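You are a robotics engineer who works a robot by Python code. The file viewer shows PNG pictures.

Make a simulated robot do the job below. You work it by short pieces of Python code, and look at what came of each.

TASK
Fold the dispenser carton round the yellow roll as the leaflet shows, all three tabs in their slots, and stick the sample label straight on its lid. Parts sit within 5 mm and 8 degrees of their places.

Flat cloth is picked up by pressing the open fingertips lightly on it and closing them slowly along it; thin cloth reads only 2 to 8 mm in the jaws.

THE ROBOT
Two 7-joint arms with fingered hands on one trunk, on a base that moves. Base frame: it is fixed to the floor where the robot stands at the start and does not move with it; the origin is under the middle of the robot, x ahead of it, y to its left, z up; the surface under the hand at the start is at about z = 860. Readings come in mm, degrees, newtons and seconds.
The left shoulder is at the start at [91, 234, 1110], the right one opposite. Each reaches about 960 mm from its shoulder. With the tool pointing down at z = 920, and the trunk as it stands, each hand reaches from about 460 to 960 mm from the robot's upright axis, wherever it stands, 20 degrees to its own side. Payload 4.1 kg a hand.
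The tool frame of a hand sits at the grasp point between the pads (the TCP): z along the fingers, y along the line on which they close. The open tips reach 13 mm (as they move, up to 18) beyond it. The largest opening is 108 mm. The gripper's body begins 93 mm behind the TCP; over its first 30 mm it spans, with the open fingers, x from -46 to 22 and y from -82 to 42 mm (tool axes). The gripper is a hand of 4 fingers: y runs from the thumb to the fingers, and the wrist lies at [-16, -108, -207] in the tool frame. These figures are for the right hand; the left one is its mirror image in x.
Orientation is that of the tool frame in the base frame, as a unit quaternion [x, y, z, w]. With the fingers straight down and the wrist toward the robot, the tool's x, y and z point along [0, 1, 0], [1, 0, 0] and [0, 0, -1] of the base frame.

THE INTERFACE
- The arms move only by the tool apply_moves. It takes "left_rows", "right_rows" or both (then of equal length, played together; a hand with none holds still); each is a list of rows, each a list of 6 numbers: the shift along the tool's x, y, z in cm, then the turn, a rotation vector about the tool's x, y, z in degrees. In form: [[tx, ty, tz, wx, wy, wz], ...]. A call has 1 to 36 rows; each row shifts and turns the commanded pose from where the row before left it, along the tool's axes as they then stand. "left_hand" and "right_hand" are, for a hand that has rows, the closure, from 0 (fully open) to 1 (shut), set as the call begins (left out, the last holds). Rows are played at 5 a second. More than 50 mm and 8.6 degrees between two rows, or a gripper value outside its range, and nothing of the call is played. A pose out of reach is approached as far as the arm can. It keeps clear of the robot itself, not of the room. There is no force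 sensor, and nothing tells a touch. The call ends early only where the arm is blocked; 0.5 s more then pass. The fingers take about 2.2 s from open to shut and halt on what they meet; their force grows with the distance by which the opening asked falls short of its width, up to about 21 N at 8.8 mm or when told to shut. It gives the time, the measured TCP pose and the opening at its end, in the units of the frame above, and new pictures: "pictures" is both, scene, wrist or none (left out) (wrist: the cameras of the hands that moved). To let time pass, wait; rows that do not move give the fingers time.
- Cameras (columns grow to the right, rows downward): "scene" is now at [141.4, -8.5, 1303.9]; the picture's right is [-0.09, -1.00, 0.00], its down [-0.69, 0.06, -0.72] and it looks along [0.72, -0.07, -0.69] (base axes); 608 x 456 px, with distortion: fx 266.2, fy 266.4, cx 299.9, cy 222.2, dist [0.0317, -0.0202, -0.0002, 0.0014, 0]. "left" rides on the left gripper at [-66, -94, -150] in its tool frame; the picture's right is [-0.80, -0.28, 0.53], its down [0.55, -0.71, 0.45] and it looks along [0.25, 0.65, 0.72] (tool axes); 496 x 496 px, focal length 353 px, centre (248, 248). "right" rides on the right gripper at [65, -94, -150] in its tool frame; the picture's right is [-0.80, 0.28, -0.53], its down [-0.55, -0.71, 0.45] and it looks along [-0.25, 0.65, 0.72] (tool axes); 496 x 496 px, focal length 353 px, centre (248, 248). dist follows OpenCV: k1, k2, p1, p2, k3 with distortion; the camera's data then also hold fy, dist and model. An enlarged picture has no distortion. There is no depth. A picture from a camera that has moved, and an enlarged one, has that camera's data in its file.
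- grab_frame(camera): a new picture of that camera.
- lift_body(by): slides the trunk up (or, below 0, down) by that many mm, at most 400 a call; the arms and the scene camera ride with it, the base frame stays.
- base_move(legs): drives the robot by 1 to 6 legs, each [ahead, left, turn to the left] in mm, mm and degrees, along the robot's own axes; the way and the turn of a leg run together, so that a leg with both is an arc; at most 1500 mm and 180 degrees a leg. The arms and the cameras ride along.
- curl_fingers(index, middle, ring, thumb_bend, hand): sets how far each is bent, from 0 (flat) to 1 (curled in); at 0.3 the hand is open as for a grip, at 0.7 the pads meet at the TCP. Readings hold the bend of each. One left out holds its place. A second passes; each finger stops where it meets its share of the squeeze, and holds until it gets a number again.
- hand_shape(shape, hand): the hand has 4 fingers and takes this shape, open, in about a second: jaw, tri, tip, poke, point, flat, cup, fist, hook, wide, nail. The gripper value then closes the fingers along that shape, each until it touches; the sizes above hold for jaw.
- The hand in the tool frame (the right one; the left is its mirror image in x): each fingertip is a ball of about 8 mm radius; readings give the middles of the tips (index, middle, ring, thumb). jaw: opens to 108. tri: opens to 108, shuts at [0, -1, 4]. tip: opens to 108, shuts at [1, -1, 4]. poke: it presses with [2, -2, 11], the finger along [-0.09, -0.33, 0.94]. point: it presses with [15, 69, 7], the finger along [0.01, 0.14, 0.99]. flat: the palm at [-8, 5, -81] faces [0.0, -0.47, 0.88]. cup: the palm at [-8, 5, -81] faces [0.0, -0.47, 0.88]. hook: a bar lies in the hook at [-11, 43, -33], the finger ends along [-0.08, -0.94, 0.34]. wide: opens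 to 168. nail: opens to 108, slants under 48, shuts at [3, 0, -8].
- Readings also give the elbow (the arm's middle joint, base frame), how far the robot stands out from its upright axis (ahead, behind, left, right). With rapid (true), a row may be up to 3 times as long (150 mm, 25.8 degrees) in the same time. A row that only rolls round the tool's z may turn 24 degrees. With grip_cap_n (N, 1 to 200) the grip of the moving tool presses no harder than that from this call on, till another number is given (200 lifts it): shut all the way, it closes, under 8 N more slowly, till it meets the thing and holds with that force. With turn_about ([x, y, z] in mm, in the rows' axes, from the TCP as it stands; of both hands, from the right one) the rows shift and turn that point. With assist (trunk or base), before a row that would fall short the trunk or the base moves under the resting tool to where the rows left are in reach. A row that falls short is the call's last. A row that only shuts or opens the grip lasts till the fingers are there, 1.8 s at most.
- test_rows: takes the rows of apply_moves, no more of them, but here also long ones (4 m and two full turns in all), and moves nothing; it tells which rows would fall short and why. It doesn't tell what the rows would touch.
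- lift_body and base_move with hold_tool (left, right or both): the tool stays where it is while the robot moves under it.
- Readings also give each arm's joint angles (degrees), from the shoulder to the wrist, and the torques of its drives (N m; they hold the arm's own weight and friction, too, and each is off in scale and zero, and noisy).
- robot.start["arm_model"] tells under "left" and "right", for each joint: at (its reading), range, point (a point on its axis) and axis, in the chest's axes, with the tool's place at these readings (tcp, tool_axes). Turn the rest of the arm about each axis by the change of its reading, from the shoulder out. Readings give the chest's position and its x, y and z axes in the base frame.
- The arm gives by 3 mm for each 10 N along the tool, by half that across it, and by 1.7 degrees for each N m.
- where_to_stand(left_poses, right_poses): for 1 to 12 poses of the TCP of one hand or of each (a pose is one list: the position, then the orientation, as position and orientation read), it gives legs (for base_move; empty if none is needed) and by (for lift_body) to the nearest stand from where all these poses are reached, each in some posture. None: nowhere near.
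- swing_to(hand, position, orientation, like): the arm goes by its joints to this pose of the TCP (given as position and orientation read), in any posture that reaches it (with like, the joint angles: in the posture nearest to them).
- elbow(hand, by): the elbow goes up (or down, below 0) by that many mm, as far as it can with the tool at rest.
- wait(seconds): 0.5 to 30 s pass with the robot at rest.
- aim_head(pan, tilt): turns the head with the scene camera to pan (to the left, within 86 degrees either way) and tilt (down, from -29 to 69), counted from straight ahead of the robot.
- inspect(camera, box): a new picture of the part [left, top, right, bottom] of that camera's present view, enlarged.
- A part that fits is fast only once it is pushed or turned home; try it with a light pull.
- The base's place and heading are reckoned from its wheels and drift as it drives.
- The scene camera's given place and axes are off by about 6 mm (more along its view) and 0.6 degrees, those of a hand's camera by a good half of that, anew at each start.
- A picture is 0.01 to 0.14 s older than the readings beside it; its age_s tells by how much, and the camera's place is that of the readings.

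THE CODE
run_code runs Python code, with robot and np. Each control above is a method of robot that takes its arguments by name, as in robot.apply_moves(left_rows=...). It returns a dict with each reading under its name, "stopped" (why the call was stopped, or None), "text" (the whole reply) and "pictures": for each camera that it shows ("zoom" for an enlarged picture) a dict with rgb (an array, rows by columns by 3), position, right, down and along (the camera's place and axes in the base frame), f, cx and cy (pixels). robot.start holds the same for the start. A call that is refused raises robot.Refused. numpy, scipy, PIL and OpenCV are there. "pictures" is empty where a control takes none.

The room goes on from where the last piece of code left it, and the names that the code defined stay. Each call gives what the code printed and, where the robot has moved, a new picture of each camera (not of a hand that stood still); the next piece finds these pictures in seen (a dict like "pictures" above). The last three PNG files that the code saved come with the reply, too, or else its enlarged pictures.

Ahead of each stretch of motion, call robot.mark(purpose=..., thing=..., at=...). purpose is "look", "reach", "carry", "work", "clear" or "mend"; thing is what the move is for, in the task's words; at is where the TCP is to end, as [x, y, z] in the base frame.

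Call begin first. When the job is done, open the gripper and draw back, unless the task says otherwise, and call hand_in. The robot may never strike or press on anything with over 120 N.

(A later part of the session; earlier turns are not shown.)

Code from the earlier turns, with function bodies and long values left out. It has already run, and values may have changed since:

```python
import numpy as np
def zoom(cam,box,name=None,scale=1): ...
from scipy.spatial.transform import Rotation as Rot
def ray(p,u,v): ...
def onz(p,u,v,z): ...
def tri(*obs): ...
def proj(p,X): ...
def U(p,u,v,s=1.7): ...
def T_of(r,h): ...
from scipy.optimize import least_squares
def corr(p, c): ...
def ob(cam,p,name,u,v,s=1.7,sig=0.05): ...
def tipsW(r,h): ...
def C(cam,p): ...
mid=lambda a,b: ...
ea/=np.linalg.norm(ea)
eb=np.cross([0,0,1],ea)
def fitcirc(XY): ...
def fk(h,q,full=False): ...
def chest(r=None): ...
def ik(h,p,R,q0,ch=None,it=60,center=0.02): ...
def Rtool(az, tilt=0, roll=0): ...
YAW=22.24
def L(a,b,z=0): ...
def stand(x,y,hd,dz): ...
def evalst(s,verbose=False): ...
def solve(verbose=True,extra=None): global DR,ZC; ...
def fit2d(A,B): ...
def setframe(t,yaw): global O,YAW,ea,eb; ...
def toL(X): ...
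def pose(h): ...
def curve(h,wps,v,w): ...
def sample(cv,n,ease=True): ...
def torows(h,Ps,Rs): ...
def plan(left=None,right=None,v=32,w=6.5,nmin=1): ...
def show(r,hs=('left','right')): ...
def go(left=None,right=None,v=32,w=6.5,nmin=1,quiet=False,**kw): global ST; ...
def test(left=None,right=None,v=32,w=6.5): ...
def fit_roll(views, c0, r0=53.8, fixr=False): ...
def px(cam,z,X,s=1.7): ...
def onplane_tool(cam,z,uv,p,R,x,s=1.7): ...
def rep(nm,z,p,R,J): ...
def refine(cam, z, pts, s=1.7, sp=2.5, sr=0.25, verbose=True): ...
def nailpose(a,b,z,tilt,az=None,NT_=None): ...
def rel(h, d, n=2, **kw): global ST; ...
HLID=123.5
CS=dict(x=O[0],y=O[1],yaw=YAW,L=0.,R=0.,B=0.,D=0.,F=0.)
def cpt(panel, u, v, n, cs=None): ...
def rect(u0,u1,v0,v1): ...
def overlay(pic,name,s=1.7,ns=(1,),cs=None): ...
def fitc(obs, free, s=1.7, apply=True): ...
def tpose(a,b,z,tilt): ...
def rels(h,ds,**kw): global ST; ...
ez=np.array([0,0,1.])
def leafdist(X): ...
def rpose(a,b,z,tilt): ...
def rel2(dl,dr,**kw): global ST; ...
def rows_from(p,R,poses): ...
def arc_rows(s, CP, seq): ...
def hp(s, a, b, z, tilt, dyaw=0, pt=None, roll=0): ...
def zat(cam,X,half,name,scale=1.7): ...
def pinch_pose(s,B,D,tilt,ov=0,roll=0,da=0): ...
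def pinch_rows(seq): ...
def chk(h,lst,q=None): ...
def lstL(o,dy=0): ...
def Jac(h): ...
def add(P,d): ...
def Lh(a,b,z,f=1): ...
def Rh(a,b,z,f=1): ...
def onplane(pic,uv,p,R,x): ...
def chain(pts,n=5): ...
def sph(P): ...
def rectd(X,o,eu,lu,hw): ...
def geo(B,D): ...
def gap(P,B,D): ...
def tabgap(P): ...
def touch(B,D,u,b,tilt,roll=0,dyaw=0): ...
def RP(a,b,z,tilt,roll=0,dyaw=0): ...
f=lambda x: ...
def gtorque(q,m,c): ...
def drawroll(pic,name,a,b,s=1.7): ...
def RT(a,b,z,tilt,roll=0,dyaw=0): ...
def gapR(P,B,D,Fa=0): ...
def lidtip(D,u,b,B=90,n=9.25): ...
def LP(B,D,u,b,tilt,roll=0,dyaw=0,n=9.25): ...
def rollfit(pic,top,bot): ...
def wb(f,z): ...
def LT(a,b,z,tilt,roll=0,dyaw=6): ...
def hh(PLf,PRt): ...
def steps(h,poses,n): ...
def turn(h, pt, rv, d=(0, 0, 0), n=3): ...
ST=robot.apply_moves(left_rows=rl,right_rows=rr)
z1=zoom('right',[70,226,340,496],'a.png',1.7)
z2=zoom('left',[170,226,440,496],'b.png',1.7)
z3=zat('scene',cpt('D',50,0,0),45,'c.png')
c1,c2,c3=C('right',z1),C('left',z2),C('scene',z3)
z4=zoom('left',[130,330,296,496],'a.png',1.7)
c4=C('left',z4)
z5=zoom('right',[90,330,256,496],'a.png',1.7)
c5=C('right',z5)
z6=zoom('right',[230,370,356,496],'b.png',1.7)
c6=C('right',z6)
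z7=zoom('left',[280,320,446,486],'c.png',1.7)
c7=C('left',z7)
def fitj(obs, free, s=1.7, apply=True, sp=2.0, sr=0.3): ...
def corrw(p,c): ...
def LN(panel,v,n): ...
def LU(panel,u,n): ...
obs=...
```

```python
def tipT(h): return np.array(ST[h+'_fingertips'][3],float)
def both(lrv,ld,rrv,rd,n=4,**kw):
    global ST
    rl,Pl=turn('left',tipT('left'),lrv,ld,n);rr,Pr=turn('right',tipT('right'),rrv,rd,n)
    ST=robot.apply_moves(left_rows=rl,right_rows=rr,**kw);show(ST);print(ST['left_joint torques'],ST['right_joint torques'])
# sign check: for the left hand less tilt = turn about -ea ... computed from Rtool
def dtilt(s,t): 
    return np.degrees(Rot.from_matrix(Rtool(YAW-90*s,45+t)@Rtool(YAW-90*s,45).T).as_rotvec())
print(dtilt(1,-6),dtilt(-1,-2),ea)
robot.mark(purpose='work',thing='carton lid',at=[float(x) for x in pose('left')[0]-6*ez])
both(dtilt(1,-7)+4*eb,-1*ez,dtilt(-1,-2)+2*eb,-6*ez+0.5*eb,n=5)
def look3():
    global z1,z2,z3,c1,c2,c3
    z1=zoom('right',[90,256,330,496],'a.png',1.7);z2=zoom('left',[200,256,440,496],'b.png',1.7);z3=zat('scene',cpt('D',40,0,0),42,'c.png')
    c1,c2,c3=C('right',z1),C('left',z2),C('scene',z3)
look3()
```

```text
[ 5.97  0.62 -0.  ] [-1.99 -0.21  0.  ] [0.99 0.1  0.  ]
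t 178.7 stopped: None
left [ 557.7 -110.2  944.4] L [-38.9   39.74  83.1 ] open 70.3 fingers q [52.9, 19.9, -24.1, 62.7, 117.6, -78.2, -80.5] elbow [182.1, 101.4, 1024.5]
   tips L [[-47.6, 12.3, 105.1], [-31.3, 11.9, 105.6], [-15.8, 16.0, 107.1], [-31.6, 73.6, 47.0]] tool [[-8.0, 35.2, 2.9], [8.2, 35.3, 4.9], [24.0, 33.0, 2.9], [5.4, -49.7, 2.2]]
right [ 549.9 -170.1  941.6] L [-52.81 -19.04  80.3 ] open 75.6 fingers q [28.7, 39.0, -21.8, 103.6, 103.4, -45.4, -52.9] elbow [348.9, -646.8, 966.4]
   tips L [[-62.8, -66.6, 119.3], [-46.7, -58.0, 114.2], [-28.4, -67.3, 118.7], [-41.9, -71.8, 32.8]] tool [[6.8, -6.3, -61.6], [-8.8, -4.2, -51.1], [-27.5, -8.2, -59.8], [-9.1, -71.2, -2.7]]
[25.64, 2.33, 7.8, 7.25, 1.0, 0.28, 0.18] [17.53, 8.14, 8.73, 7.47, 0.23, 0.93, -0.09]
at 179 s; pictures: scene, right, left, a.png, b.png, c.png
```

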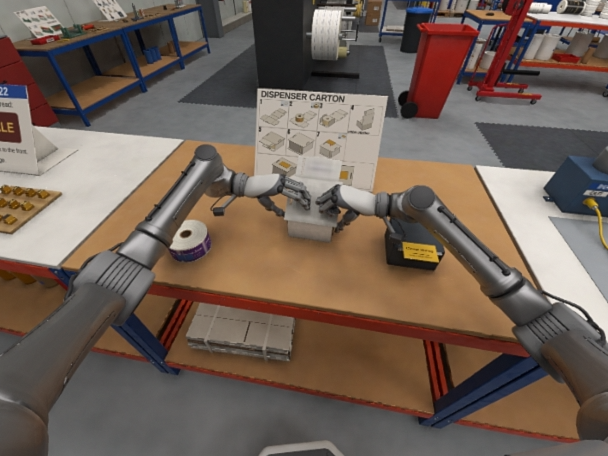

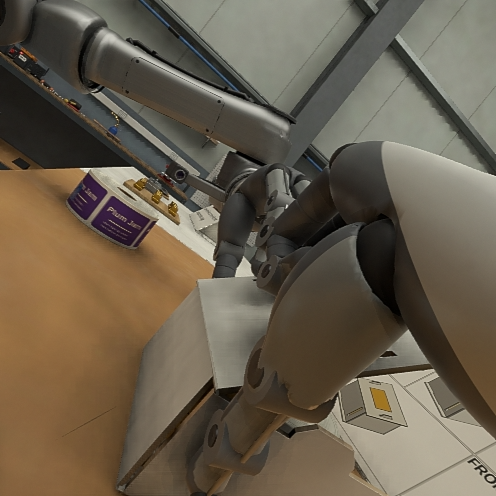

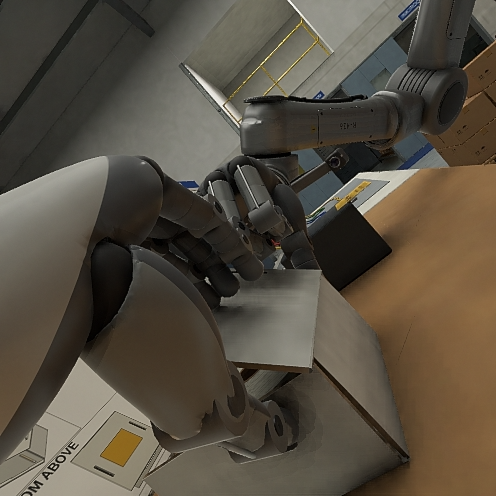

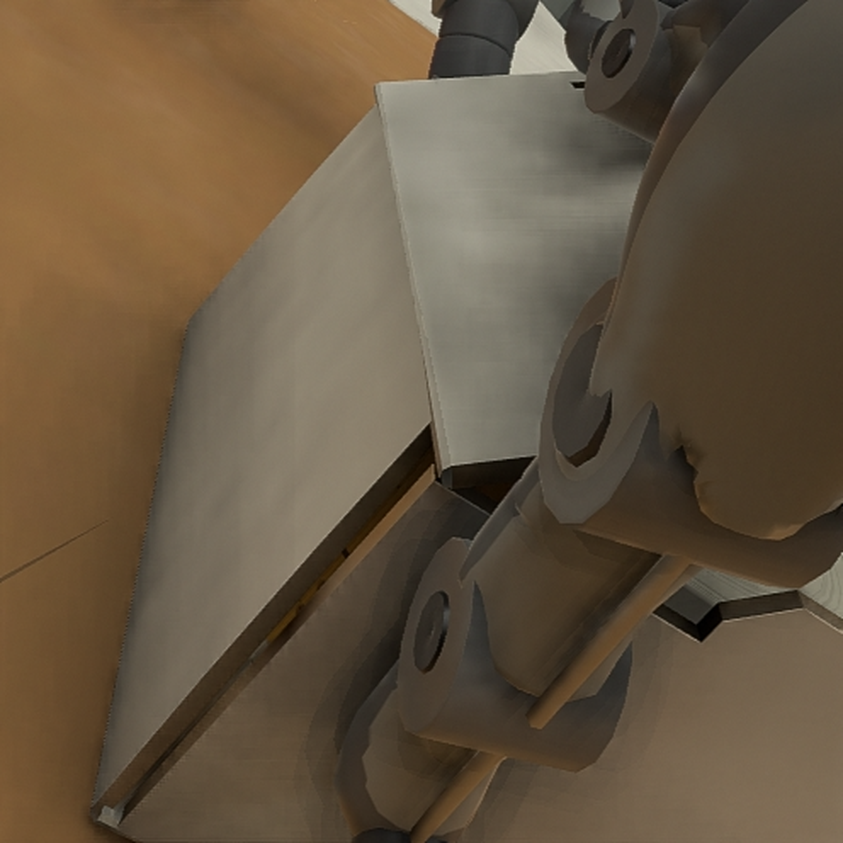

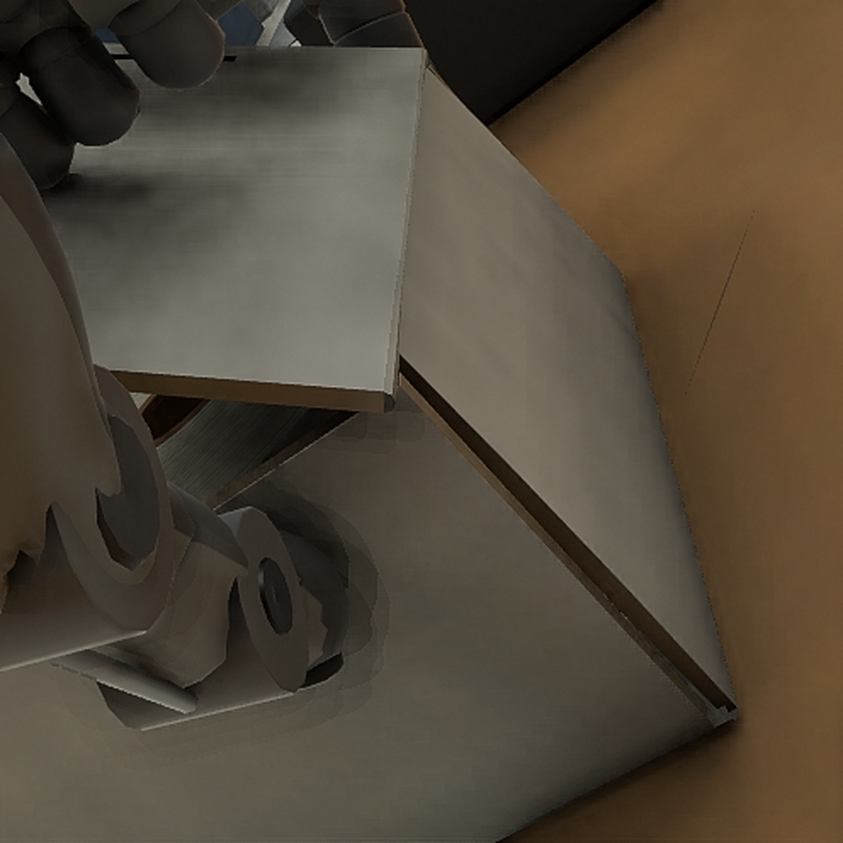

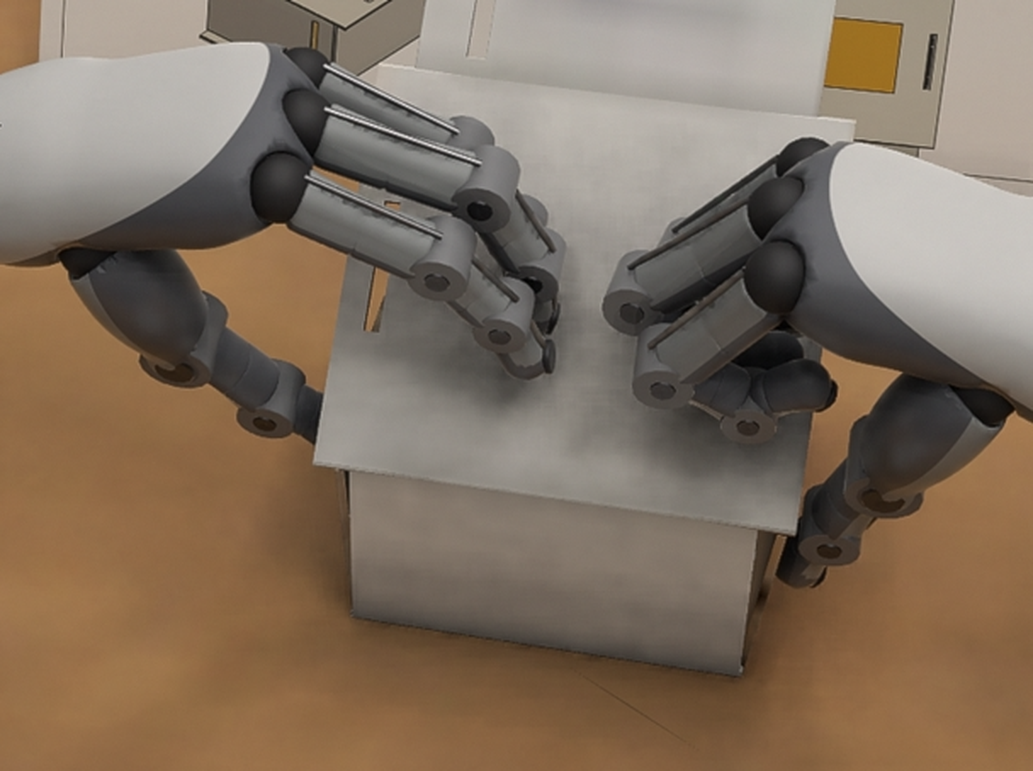

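```python
for i in range(3):
    ST=robot.wait(seconds=0.7);print(ST['time_s'],ST['left_fingertips'][3],ST['right_fingertips'][3],ST['left_bend'],ST['right_bend'])
ST=robot.apply_moves(right_rows=[[0]*6]*4,grip_cap_n=200);print(ST['time_s'],ST['left_fingertips'][3],ST['right_fingertips'][3])
ST=robot.wait(seconds=0.7);print(ST['time_s'],ST['left_fingertips'][3],ST['right_fingertips'][3])
print([k for k in ST.keys()])
```

```text
179.4 [5.4, -49.7, 2.2] [-9.1, -71.2, -2.7] [0.5, 0.5, 0.51, 0.42] [1.0, 0.93, 0.95, 0.29]
180.3 [5.4, -49.7, 2.2] [-8.9, -74.3, -3.0] [0.5, 0.5, 0.51, 0.42] [1.0, 0.93, 0.95, 0.23]
181.0 [5.4, -49.7, 2.2] [-8.9, -74.3, -3.0] [0.5, 0.5, 0.51, 0.42] [1.0, 0.93, 0.95, 0.19]
181.8 [5.4, -49.7, 2.2] [-8.9, -74.3, -3.0]
182.5 [5.4, -49.7, 2.2] [-8.9, -74.3, -3.0]
['stopped', 'text', 'time_s', 'left_position', 'left_orientation', 'left_opening', 'left_shape', 'left_bend', 'left_fingertips', 'left_joint angles', 'left_joint torques', 'left_elbow', 'right_position', 'right_orientation', 'right_opening', 'right_shape', 'right_bend', 'right_fingertips', 'right_joint angles', 'right_joint torques', 'right_elbow', 'trunk travel left (down, up)', 'robot x, y, heading', 'stands out', 'chest position', 'chest axes', 'head pan, tilt', 'pictures']
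at 183 s; pictures: scene
```

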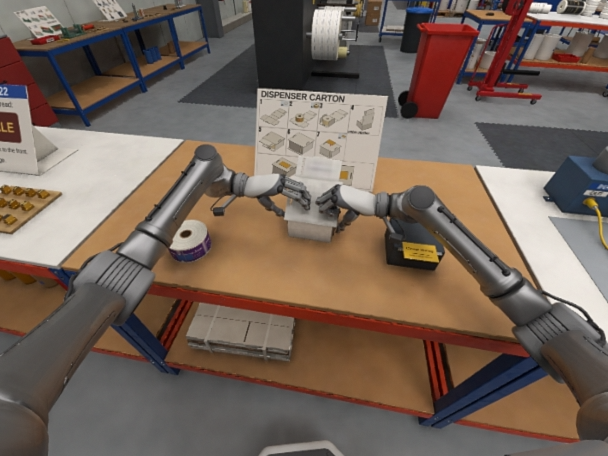

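```python
robot.mark(purpose='mend',thing='carton side wall',at=[float(x) for x in pose('right')[0]-21*eb+5*ez])
rr,Pr=turn('right',tipT('right'),dtilt(-1,2)-2*eb,-21*eb+2*ez,n=4)
print('TCP',toL(Pr[0]),'tip after closing',toL(Pr[0]+Pr[1]@np.array([-5.8,-51,2.3])),[(al,gapR(Pr,90,90-al)[0]) for al in (40,44,48)])
ST=robot.apply_moves(right_rows=rr);show(ST,['right'])
ST=robot.curl_fingers(thumb_bend=0.38,hand='right');print(ST['right_fingertips'][3])
for i in range(3):
    ST=robot.wait(seconds=0.7);print(ST['time_s'],ST['left_fingertips'][3],ST['right_fingertips'][3],ST['right_bend'])
show(ST);look3()
```

```text
TCP [-54.66 -41.69  83.69] tip after closing [-46.1  -75.08  45.59] [(40, np.float64(8.6)), (44, np.float64(4.9)), (48, np.float64(1.3))]
t 183.7 stopped: None
right [ 551.2 -192.7  946.1] L [-53.84 -41.66  84.8 ] open 76.0 fingers q [25.7, 39.5, -18.0, 104.4, 106.9, -46.7, -57.9] elbow [340.0, -661.7, 961.7]
   tips L [[-65.4, -90.7, 121.5], [-49.1, -82.0, 117.3], [-31.0, -91.5, 122.1], [-41.2, -94.0, 34.6]] tool [[6.8, -6.3, -61.6], [-8.8, -4.2, -51.1], [-27.5, -8.2, -59.8], [-9.2, -73.0, -2.9]]
[-7.4, -59.3, 0.7]
185.3 [5.4, -49.7, 2.2] [-7.4, -59.3, 0.7] [1.0, 0.93, 0.95, 0.14]
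186.0 [5.4, -49.7, 2.2] [-7.4, -59.3, 0.7] [1.0, 0.93, 0.95, 0.14]
186.7 [5.4, -49.7, 2.2] [-7.4, -59.3, 0.7] [1.0, 0.93, 0.95, 0.14]
t 186.7 stopped: None
left [ 557.7 -110.2  944.3] L [-38.9   39.74  83.  ] open 70.2 fingers q [52.9, 19.9, -24.1, 62.7, 117.6, -78.2, -80.5] elbow [182.1, 101.4, 1024.5]
   tips L [[-47.8, 12.3, 104.9], [-31.5, 11.8, 105.4], [-15.9, 15.8, 107.0], [-31.5, 73.6, 47.0]] tool [[-8.0, 35.2, 2.9], [8.2, 35.3, 4.9], [24.0, 33.0, 2.9], [5.4, -49.7, 2.2]]
right [ 551.4 -192.6  945.8] L [-53.63 -41.58  84.5 ] open 68.2 fingers q [25.8, 39.6, -18.1, 104.4, 106.9, -46.8, -57.9] elbow [336.1, -660.6, 962.9]
   tips L [[-65.1, -90.6, 121.2], [-48.8, -81.9, 117.0], [-30.7, -91.4, 121.8], [-43.2, -81.9, 41.6]] tool [[6.8, -6.3, -61.6], [-8.8, -4.2, -51.1], [-27.5, -8.2, -59.8], [-7.4, -59.3, 0.7]]
at 187 s; pictures: scene, right, a.png, b.png, c.png
```

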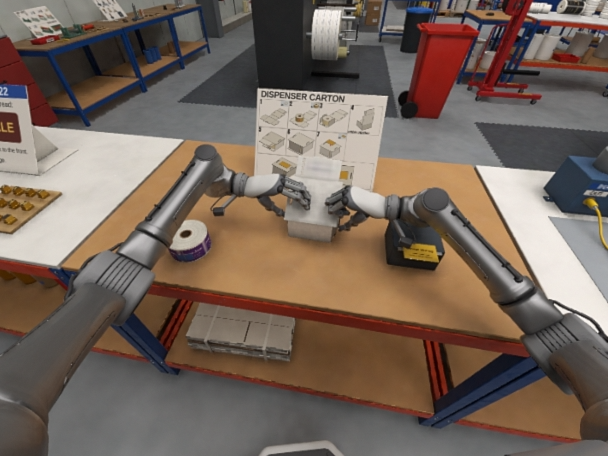

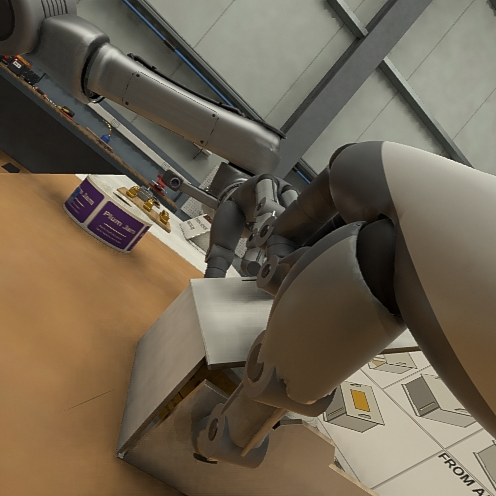

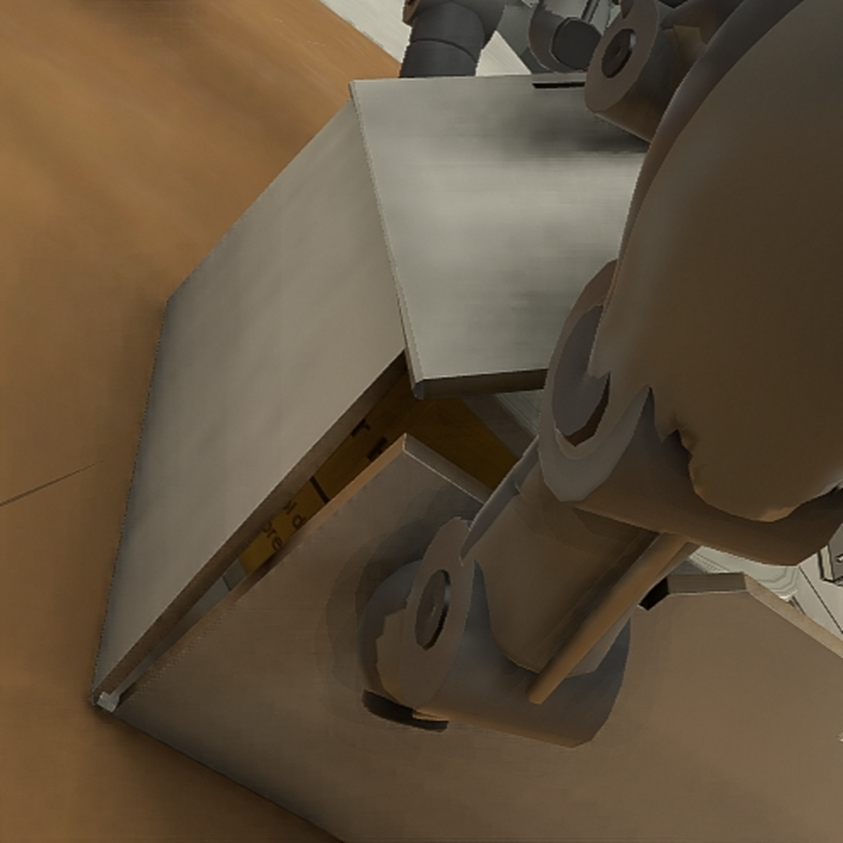

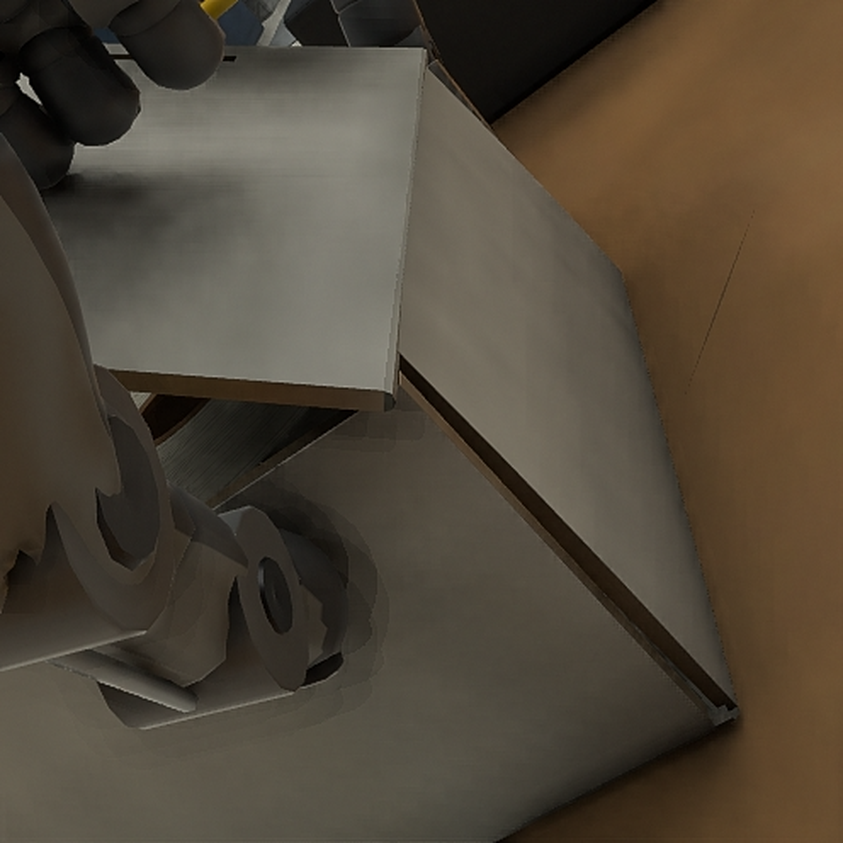

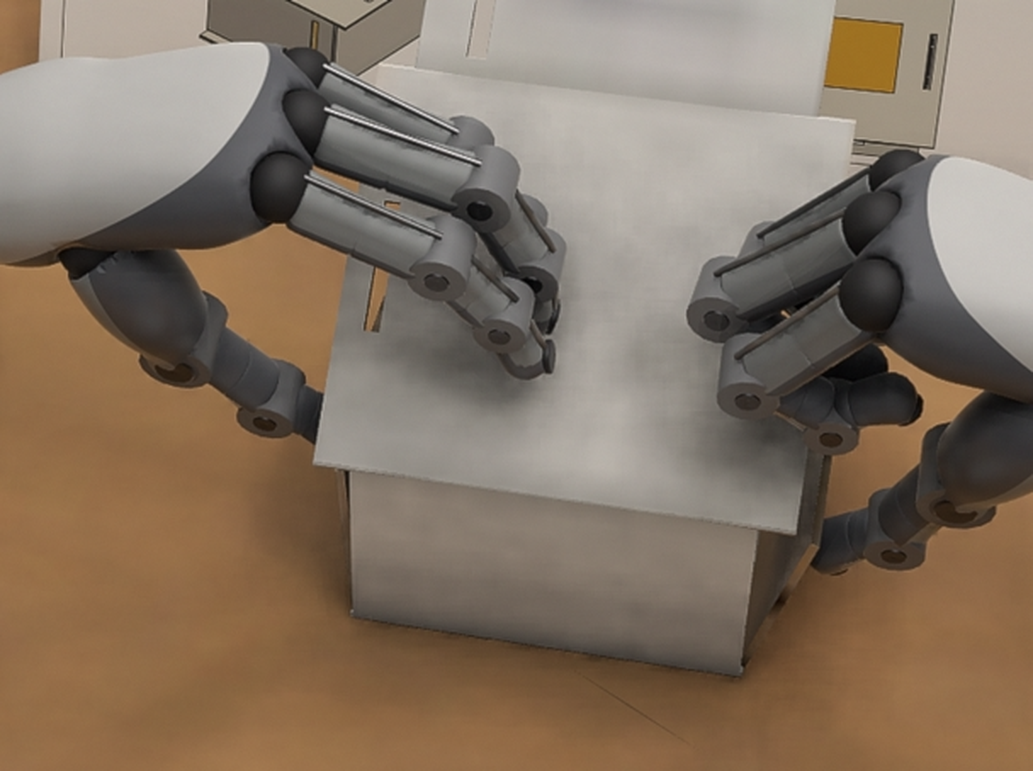

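```python
robot.mark(purpose='mend',thing='carton back',at=[float(x) for x in pose('left')[0]+6*ez])
rl,Pl=turn('left',tipT('left'),dtilt(1,6)-4*eb,3*ez+1*eb,n=4)
print(toL(Pl[0]+Pl[1]@np.array([24,33,2.9])))
ST=robot.apply_moves(left_rows=rl);show(ST)
look3()
```

```text
[-20.37  23.47 116.61]
t 187.8 stopped: None
left [ 553.8 -104.9  949.7] L [-42.23  45.41  88.4 ] open 70.1 fingers q [50.8, 18.9, -20.1, 61.3, 120.7, -80.1, -86.6] elbow [176.7, 97.8, 1013.6]
   tips L [[-52.7, 20.5, 112.5], [-36.5, 20.1, 114.2], [-21.1, 24.4, 116.4], [-33.0, 75.5, 50.4]] tool [[-8.0, 35.2, 2.9], [8.2, 35.3, 4.9], [24.0, 33.0, 2.9], [4.8, -49.1, 1.3]]
right [ 551.3 -192.6  945.9] L [-53.73 -41.57  84.6 ] open 68.0 fingers q [25.8, 39.6, -18.1, 104.4, 106.9, -46.8, -57.9] elbow [336.6, -661.4, 961.2]
   tips L [[-65.2, -90.6, 121.3], [-48.9, -81.9, 117.1], [-30.8, -91.4, 121.9], [-43.8, -80.5, 41.9]] tool [[6.8, -6.3, -61.6], [-8.8, -4.2, -51.1], [-27.5, -8.2, -59.8], [-6.9, -58.2, 1.5]]
at 188 s; pictures: scene, left, a.png, b.png, c.png
```

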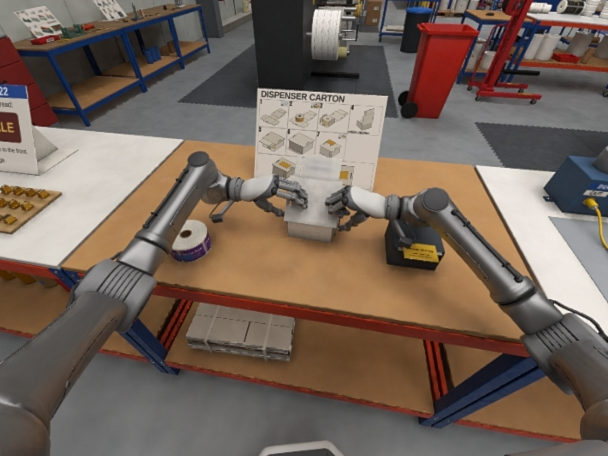

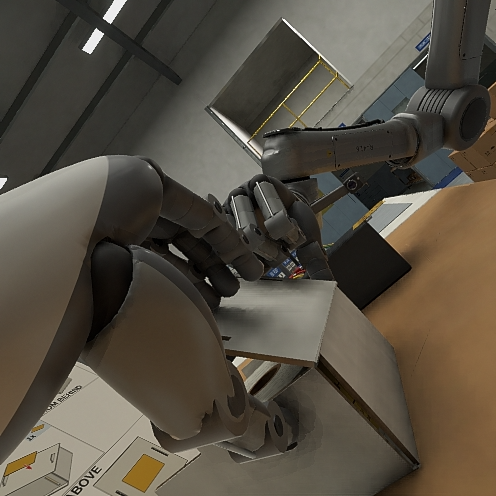

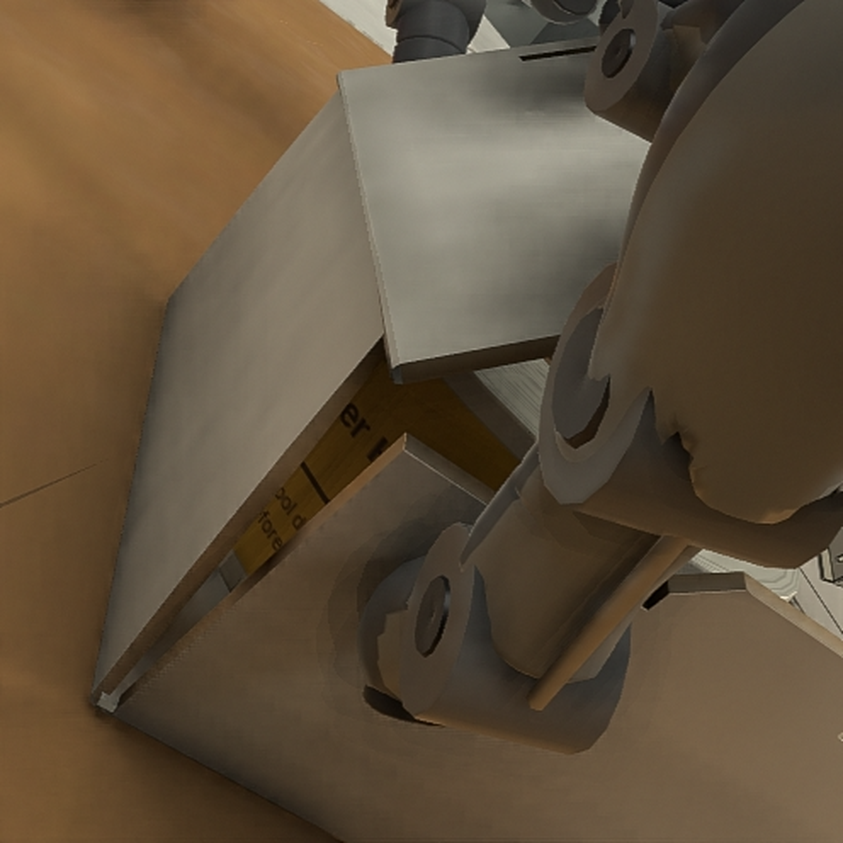

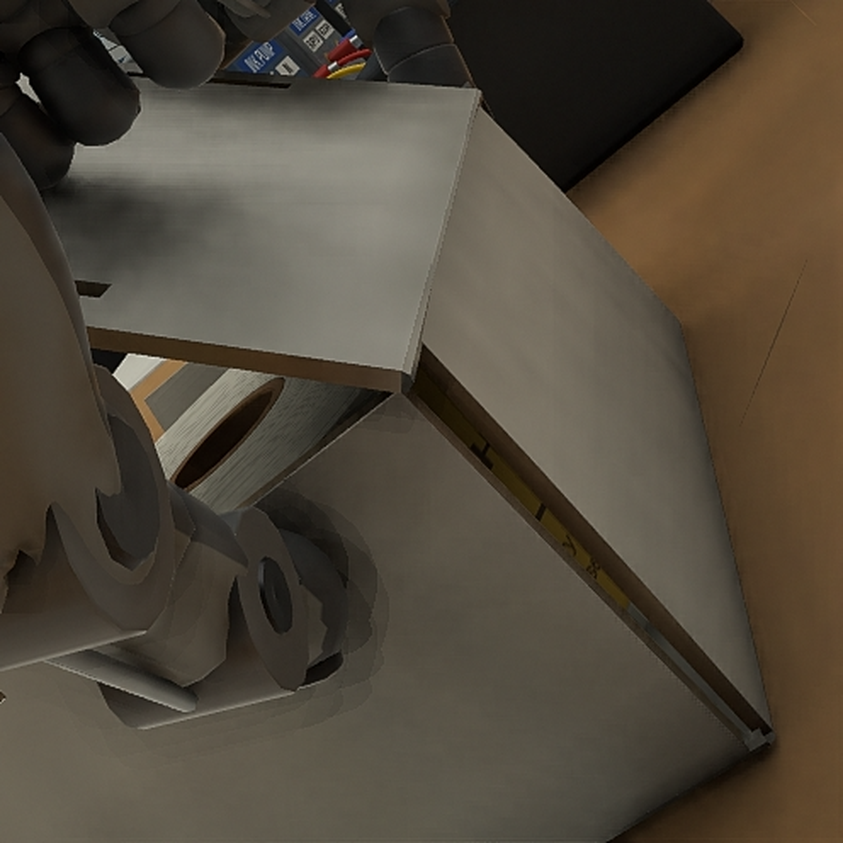

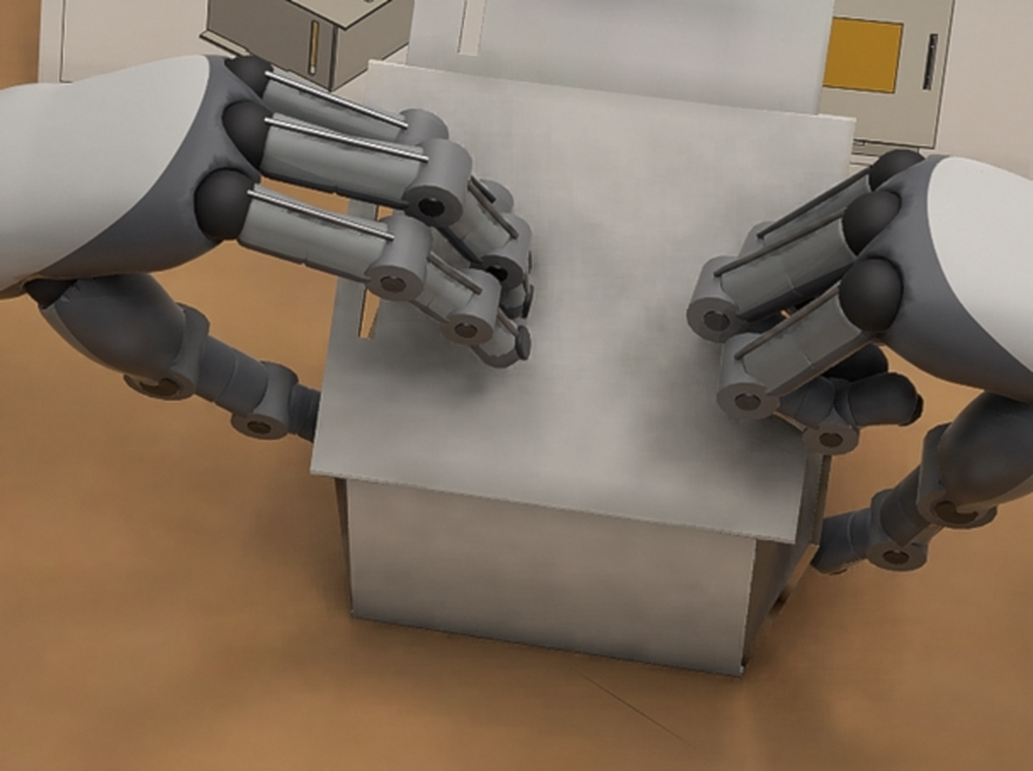

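```python
CS.update(L=85,R=76,B=89)
obs=[('right',c1,('D',0,-71.9,-1),(399,364)),('right',c1,LN('D',-71.9,-1),(552,330)),('right',c1,LN('B',-61,-1),(382,338)),('right',c1,LN('B',-61,-1),(97,688)),('right',c1,LN('B',61,-1),(170,298)),('right',c1,LN('B',61,-1),(335,98)),('right',c1,('R',59.8,-58.3,-1),(405,452)),('right',c1,LN('R',-58.3,-1),(118,706)),('right',c1,('R',70.7,-11,-1),(745,590)),('right',c1,LN('D',71.9,-1),(560,42)),
('left',c2,('D',0,71.9,-1),(403,372)),('left',c2,LN('D',71.9,-1),(88,325)),('left',c2,LN('B',61,-1),(423,343)),('left',c2,LN('B',61,-1),(773,732)),('left',c2,LN('B',-61,-1),(682,323)),('left',c2,LN('B',-61,-1),(495,120)),('left',c2,LN('L',-58.3,-1),(409,398)),('left',c2,LN('L',-58.3,-1),(748,748)),('left',c2,LU('L',59.8,-1),(393,395)),('left',c2,LU('L',59.8,-1),(252,505)),('left',c2,LN('D',-71.9,-1),(400,84))]
obs+=[('scene',c3,m,uv) for m,uv in ((('B',0,61,-1),(352,614)),(('B',0,-61,-1),(741,676)),(('D',0,71.9,-1),(310,470)),(('D',0,-71.9,-1),(795,541)),(('D',HLID,-71.9,-1),(856,120)),(('D',HLID,71.9,-1),(369,62)))]
cc=fitj(obs,['x','y','yaw','B','D','L','R'])
tl_,tr_=toL(tipsW(ST,'left'))[3],toL(tipsW(ST,'right'))[3];print(tl_,wb(CS['L'],tl_[2]),tr_,wb(CS['R'],tr_[2]))
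```

```text
{'x': (599.91, 1.36), 'y': (-144.69, 1.53), 'yaw': (5.93, 0.18), 'B': (89.28, 0.19), 'D': (44.24, 0.38), 'L': (86.17, 0.54), 'R': (72.41, 0.34)}
res [0.2 0.5 0.3 0.2 0.2 0.3 0.1 0.1 0.1 0.  0.2 0.  0.2 0.4 0.2 0.2 0.3 0.3 0.1 0.1 0.  1.1 0.7 0.3 0.3 0.9 1.3]
{'left': array([ 0.78,  1.83, -0.37, -0.06,  0.25,  0.09]), 'right': array([ 1.44, -2.51,  0.91, -0.01,  0.12, -0.04]), 'scene': array([-0.55,  0.11,  0.79,  0.07,  0.01,  0.03])}
[-32.46  74.44  50.41] 73.56164121856975 [-43.4  -81.56  41.89] 83.58898969647436
at 188 s; pictures: none, as the robot has not moved
```

```python
robot.mark(purpose='work',thing='carton side walls',at=[float(x) for x in pose('right')[0]+16.5*eb])
dl=[-eb*x for x in (0,0,0,0,1,1,1,0.8,0)]
dr=[eb*x+ez*z for x,z in ((2,.4),(3,.5),(3,.5),(2.5,.4),(2,.2),(1.6,0),(1.3,0),(1.1,0),(0,0))]
r=rel2(dl,dr)
look3()
```

```text
t 189.8 stopped: None
left [ 555.1 -108.1  950.4] L [-40.79  41.02  89.1 ] open 70.1 fingers q [50.7, 18.8, -20.2, 61.8, 120.6, -79.8, -86.2] elbow [174.2, 96.6, 1012.3]
   tips L [[-51.3, 16.1, 113.2], [-35.0, 15.7, 114.9], [-19.7, 19.9, 117.1], [-31.5, 71.1, 51.1]] tool [[-8.0, 35.2, 2.9], [8.2, 35.3, 4.9], [24.0, 33.0, 2.9], [4.8, -49.1, 1.3]]
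right [ 550.7 -176.5  948.7] L [-52.23 -26.56  87.4 ] open 68.0 fingers q [27.4, 39.3, -20.4, 104.5, 105.6, -44.7, -56.4] elbow [345.0, -654.2, 966.1]
   tips L [[-63.6, -75.5, 124.2], [-47.3, -66.8, 120.0], [-29.2, -76.3, 124.7], [-41.9, -66.2, 45.7]] tool [[6.8, -6.3, -61.6], [-8.8, -4.2, -51.1], [-27.5, -8.2, -59.8], [-7.4, -58.0, 0.4]]
at 190 s; pictures: scene, right, left, a.png, b.png, c.png
```

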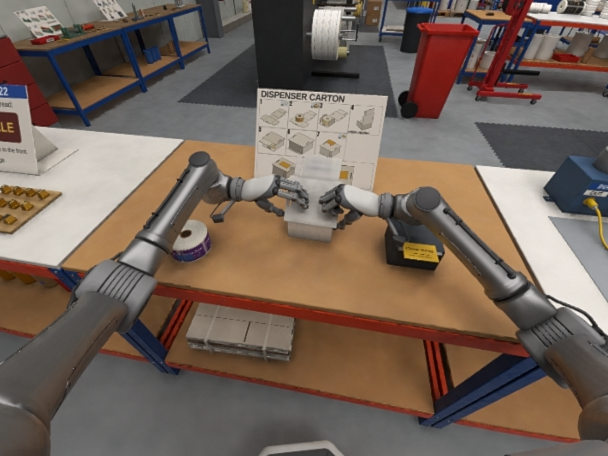

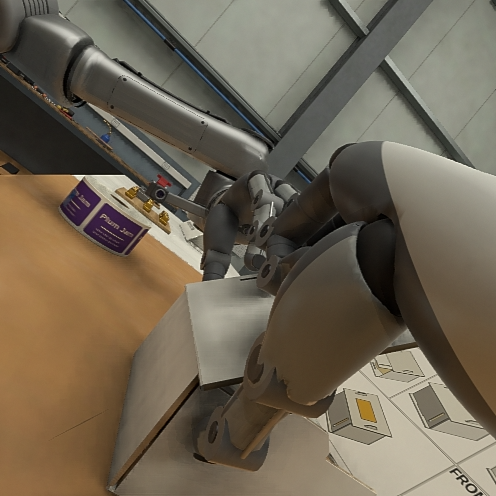

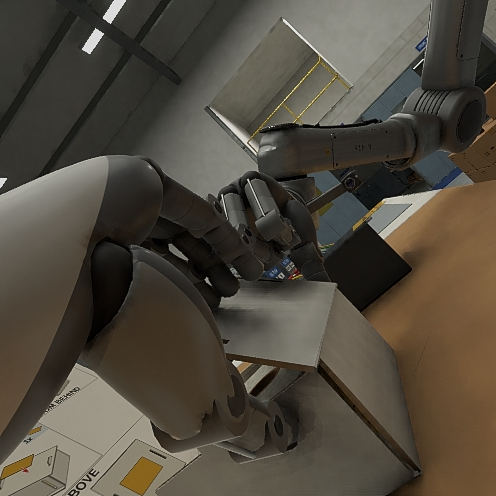

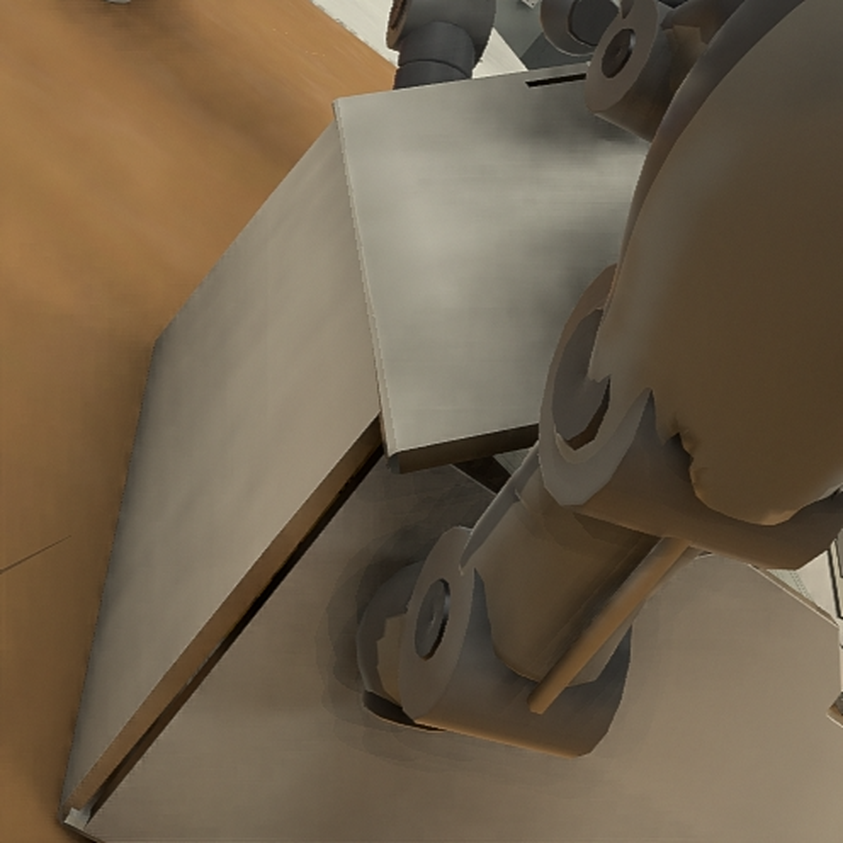

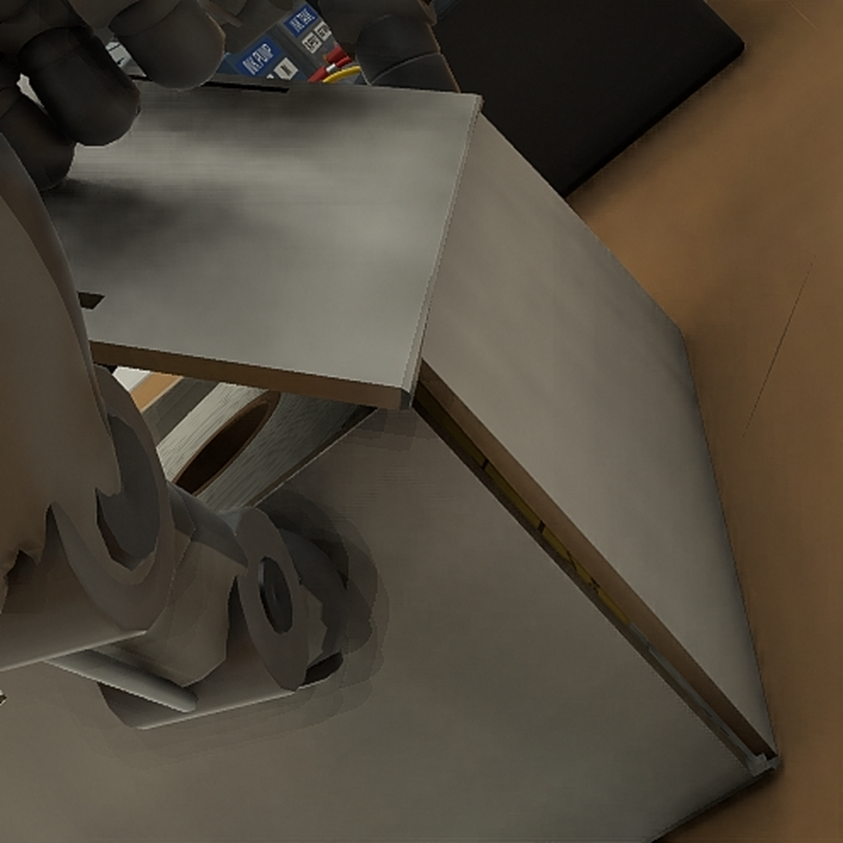

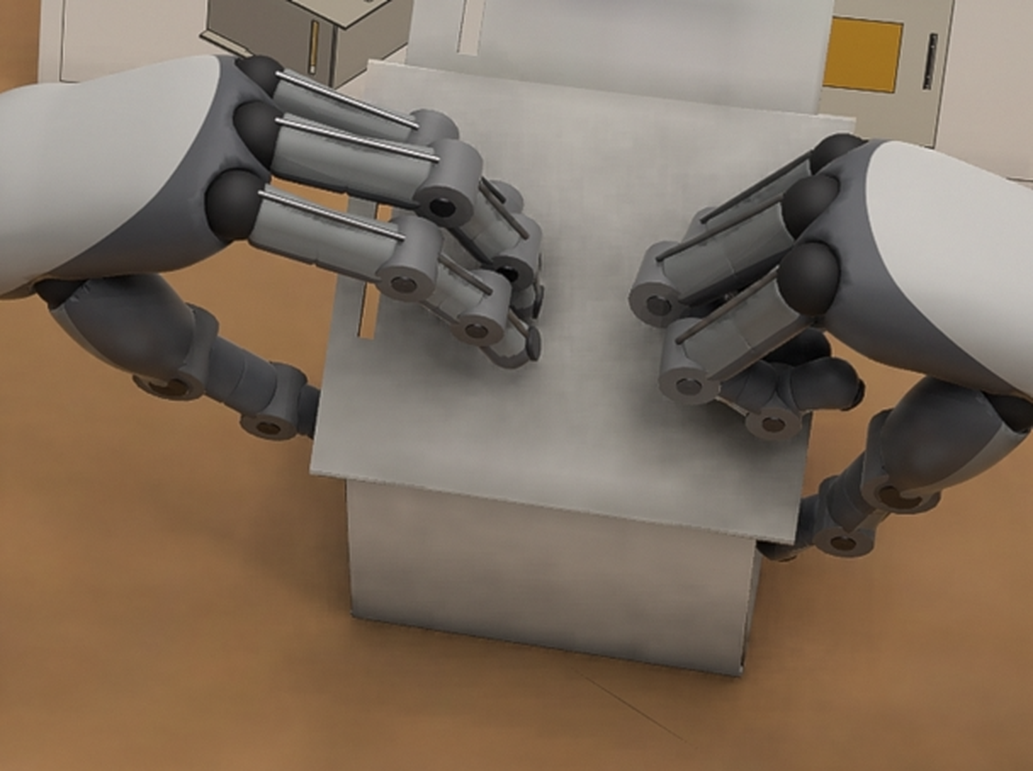

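```python
def mk(cam,pic,d):
    s=-1 if cam=='right' else 1;W='R' if s<0 else 'L'
    M={'lidc':('D',0,71.9*s,-1),'lide':LN('D',71.9*s,-1),'lidf':LN('D',-71.9*s,-1),'bo':LN('B',61*s,-1),'bi':LN('B',61*s,1),'bf':LN('B',-61*s,-1),'wr':LN(W,-58.3,-1),'wt':LU(W,59.8,-1),'wf':LN(W,58.3,-1),'tabt':LU(W,70.7,-1),
       'wfc':(W,59.8,58.3,-1),'wrc':(W,59.8,-58.3,-1),'t1':(W,59.8,-18,-1),'t2':(W,63.8,-18,-1),'t3':(W,70.7,-11,-1),'t4':(W,70.7,11,-1),'t5':(W,63.8,18,-1),'t6':(W,59.8,18,-1),'slot':('D',41.8,63.3*s,-1),'wb':LU(W,0,-1)}
    return [(cam,pic,M[k],uv) for k,v in d.items() for uv in (v if isinstance(v,list) else [v])]
def mks(pic,l): return [('scene',pic,m,uv) for m,uv in zip((('B',0,61,-1),('B',0,-61,-1),('D',0,71.9,-1),('D',0,-71.9,-1),('D',HLID,71.9,-1),('D',HLID,-71.9,-1)),l) if uv]
CS.update(L=89,R=92)
obs=mk('right',c1,dict(lidc=(398,453),lide=(537,422),lidf=(520,71),bo=[(380,411),(68,802)],bi=[(382,441),(200,668)],bf=[(157,340),(333,122)],wr=[(385,457),(240,638),(85,826)],wt=[(453,466),(496,496)],t6=(829,711),tabt=[(760,570),(835,622)]))
obs+=mk('left',c2,dict(lidc=(401,388),lide=(92,340),lidf=(400,88),bo=[(423,357),(776,755)],bi=[(419,383),(640,626)],bf=[(686,334),(490,118)],wr=[(412,405),(600,612),(750,772)],wt=[(381,409),(252,506)],slot=(96,309)))
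obs+=mks(c3,[(352,614),(741,676),(310,470),(795,541),(369,62),(856,120)])
cc=fitj(obs,['x','y','yaw','B','D','L','R'])
def th():
    tl_,tr_=toL(tipsW(ST,'left'))[3],toL(tipsW(ST,'right'))[3];print('L thumb',np.round(tl_,1),round(wb(CS['L'],tl_[2]),1),'R thumb',np.round(tr_,1),round(wb(CS['R'],tr_[2]),1))
th()
```

```text
{'x': (601.11, 1.33), 'y': (-146.52, 1.43), 'yaw': (5.78, 0.18), 'B': (89.14, 0.18), 'D': (44.52, 0.32), 'L': (88.96, 0.56), 'R': (91.94, 0.48)}
res [0.  0.2 0.1 0.  0.3 0.2 0.2 0.  0.1 0.2 0.1 0.4 0.1 0.3 0.2 0.1 0.1 0.4 0.1 0.1 0.1 0.3 0.3 0.1 0.3 0.2 0.3 0.  0.1 0.2 0.1 0.2 0.9 0.8 0.3 0.4 1.3 0.8]
{'left': array([-0.93,  2.94,  1.14,  0.07,  0.47,  0.32]), 'right': array([ 2.42, -1.48,  0.16, -0.28,  0.28, -0.22]), 'scene': array([-0.29, -0.25,  0.79,  0.04, -0.03, -0.1 ])}
L thumb [-32.7  73.   51.1] 71.2 R thumb [-42.7 -64.4  45.7] 68.8
at 190 s; pictures: none, as the robot has not moved
```

```python
robot.mark(purpose='work',thing='carton lid',at=[float(x) for x in pose('left')[0]-14*ez])
r=rel2([-eb*0.7,-eb*0.8],[eb*1.0,eb*1.0])
rl,Pl=turn('left',tipT('left'),dtilt(1,-11)+9*eb,-5*ez-1.0*eb,n=7)
print(toL(Pl[0]+Pl[1]@np.array([24,33,2.9])),hh(Pl,pose('right')))
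ST=robot.apply_moves(left_rows=rl);show(ST)
look3()
```

```text
t 190.6 stopped: None
left [ 554.5 -108.7  951.2] L [-42.57  42.33  89.9 ] open 70.2 fingers q [50.7, 18.7, -20.3, 61.9, 120.5, -79.6, -86.1] elbow [174.8, 96.3, 1009.5]
   tips L [[-53.0, 17.3, 113.9], [-36.8, 17.0, 115.6], [-21.4, 21.2, 117.8], [-31.9, 72.1, 51.4]] tool [[-8.0, 35.2, 2.9], [8.2, 35.3, 4.9], [24.0, 33.0, 2.9], [6.1, -49.4, 2.3]]
right [ 549.7 -174.4  947.5] L [-53.96 -22.56  86.2 ] open 68.0 fingers q [27.5, 39.1, -20.6, 104.4, 105.3, -44.6, -56.2] elbow [342.3, -654.1, 963.9]
   tips L [[-65.2, -71.6, 123.0], [-48.9, -62.8, 118.8], [-30.8, -72.2, 123.5], [-43.5, -62.2, 44.5]] tool [[6.8, -6.3, -61.6], [-8.8, -4.2, -51.1], [-27.5, -8.2, -59.8], [-7.4, -58.0, 0.4]]
[-11.96   8.69  99.48] 15.8
t 192.4 stopped: None
left [ 560.9 -115.9  942.5] L [-36.92  34.52  81.2 ] open 69.8 fingers q [55.2, 19.7, -26.9, 62.5, 114.3, -77.8, -74.0] elbow [193.8, 99.1, 1036.4]
   tips L [[-43.8, 5.2, 101.3], [-27.5, 4.8, 100.3], [-11.9, 8.8, 100.8], [-33.1, 70.4, 49.1]] tool [[-8.0, 35.2, 2.9], [8.2, 35.3, 4.9], [24.0, 33.0, 2.9], [5.0, -48.0, 1.9]]
right [ 549.7 -174.6  947.6] L [-53.98 -22.76  86.3 ] open 68.0 fingers q [27.5, 39.1, -20.6, 104.4, 105.3, -44.6, -56.2] elbow [342.3, -654.1, 963.9]
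   tips L [[-65.4, -71.7, 123.1], [-49.1, -63.0, 118.9], [-31.0, -72.5, 123.6], [-43.6, -62.4, 44.6]] tool [[6.8, -6.3, -61.6], [-8.8, -4.2, -51.1], [-27.5, -8.2, -59.8], [-7.4, -58.0, 0.4]]
at 192 s; pictures: scene, left, a.png, b.png, c.png
```

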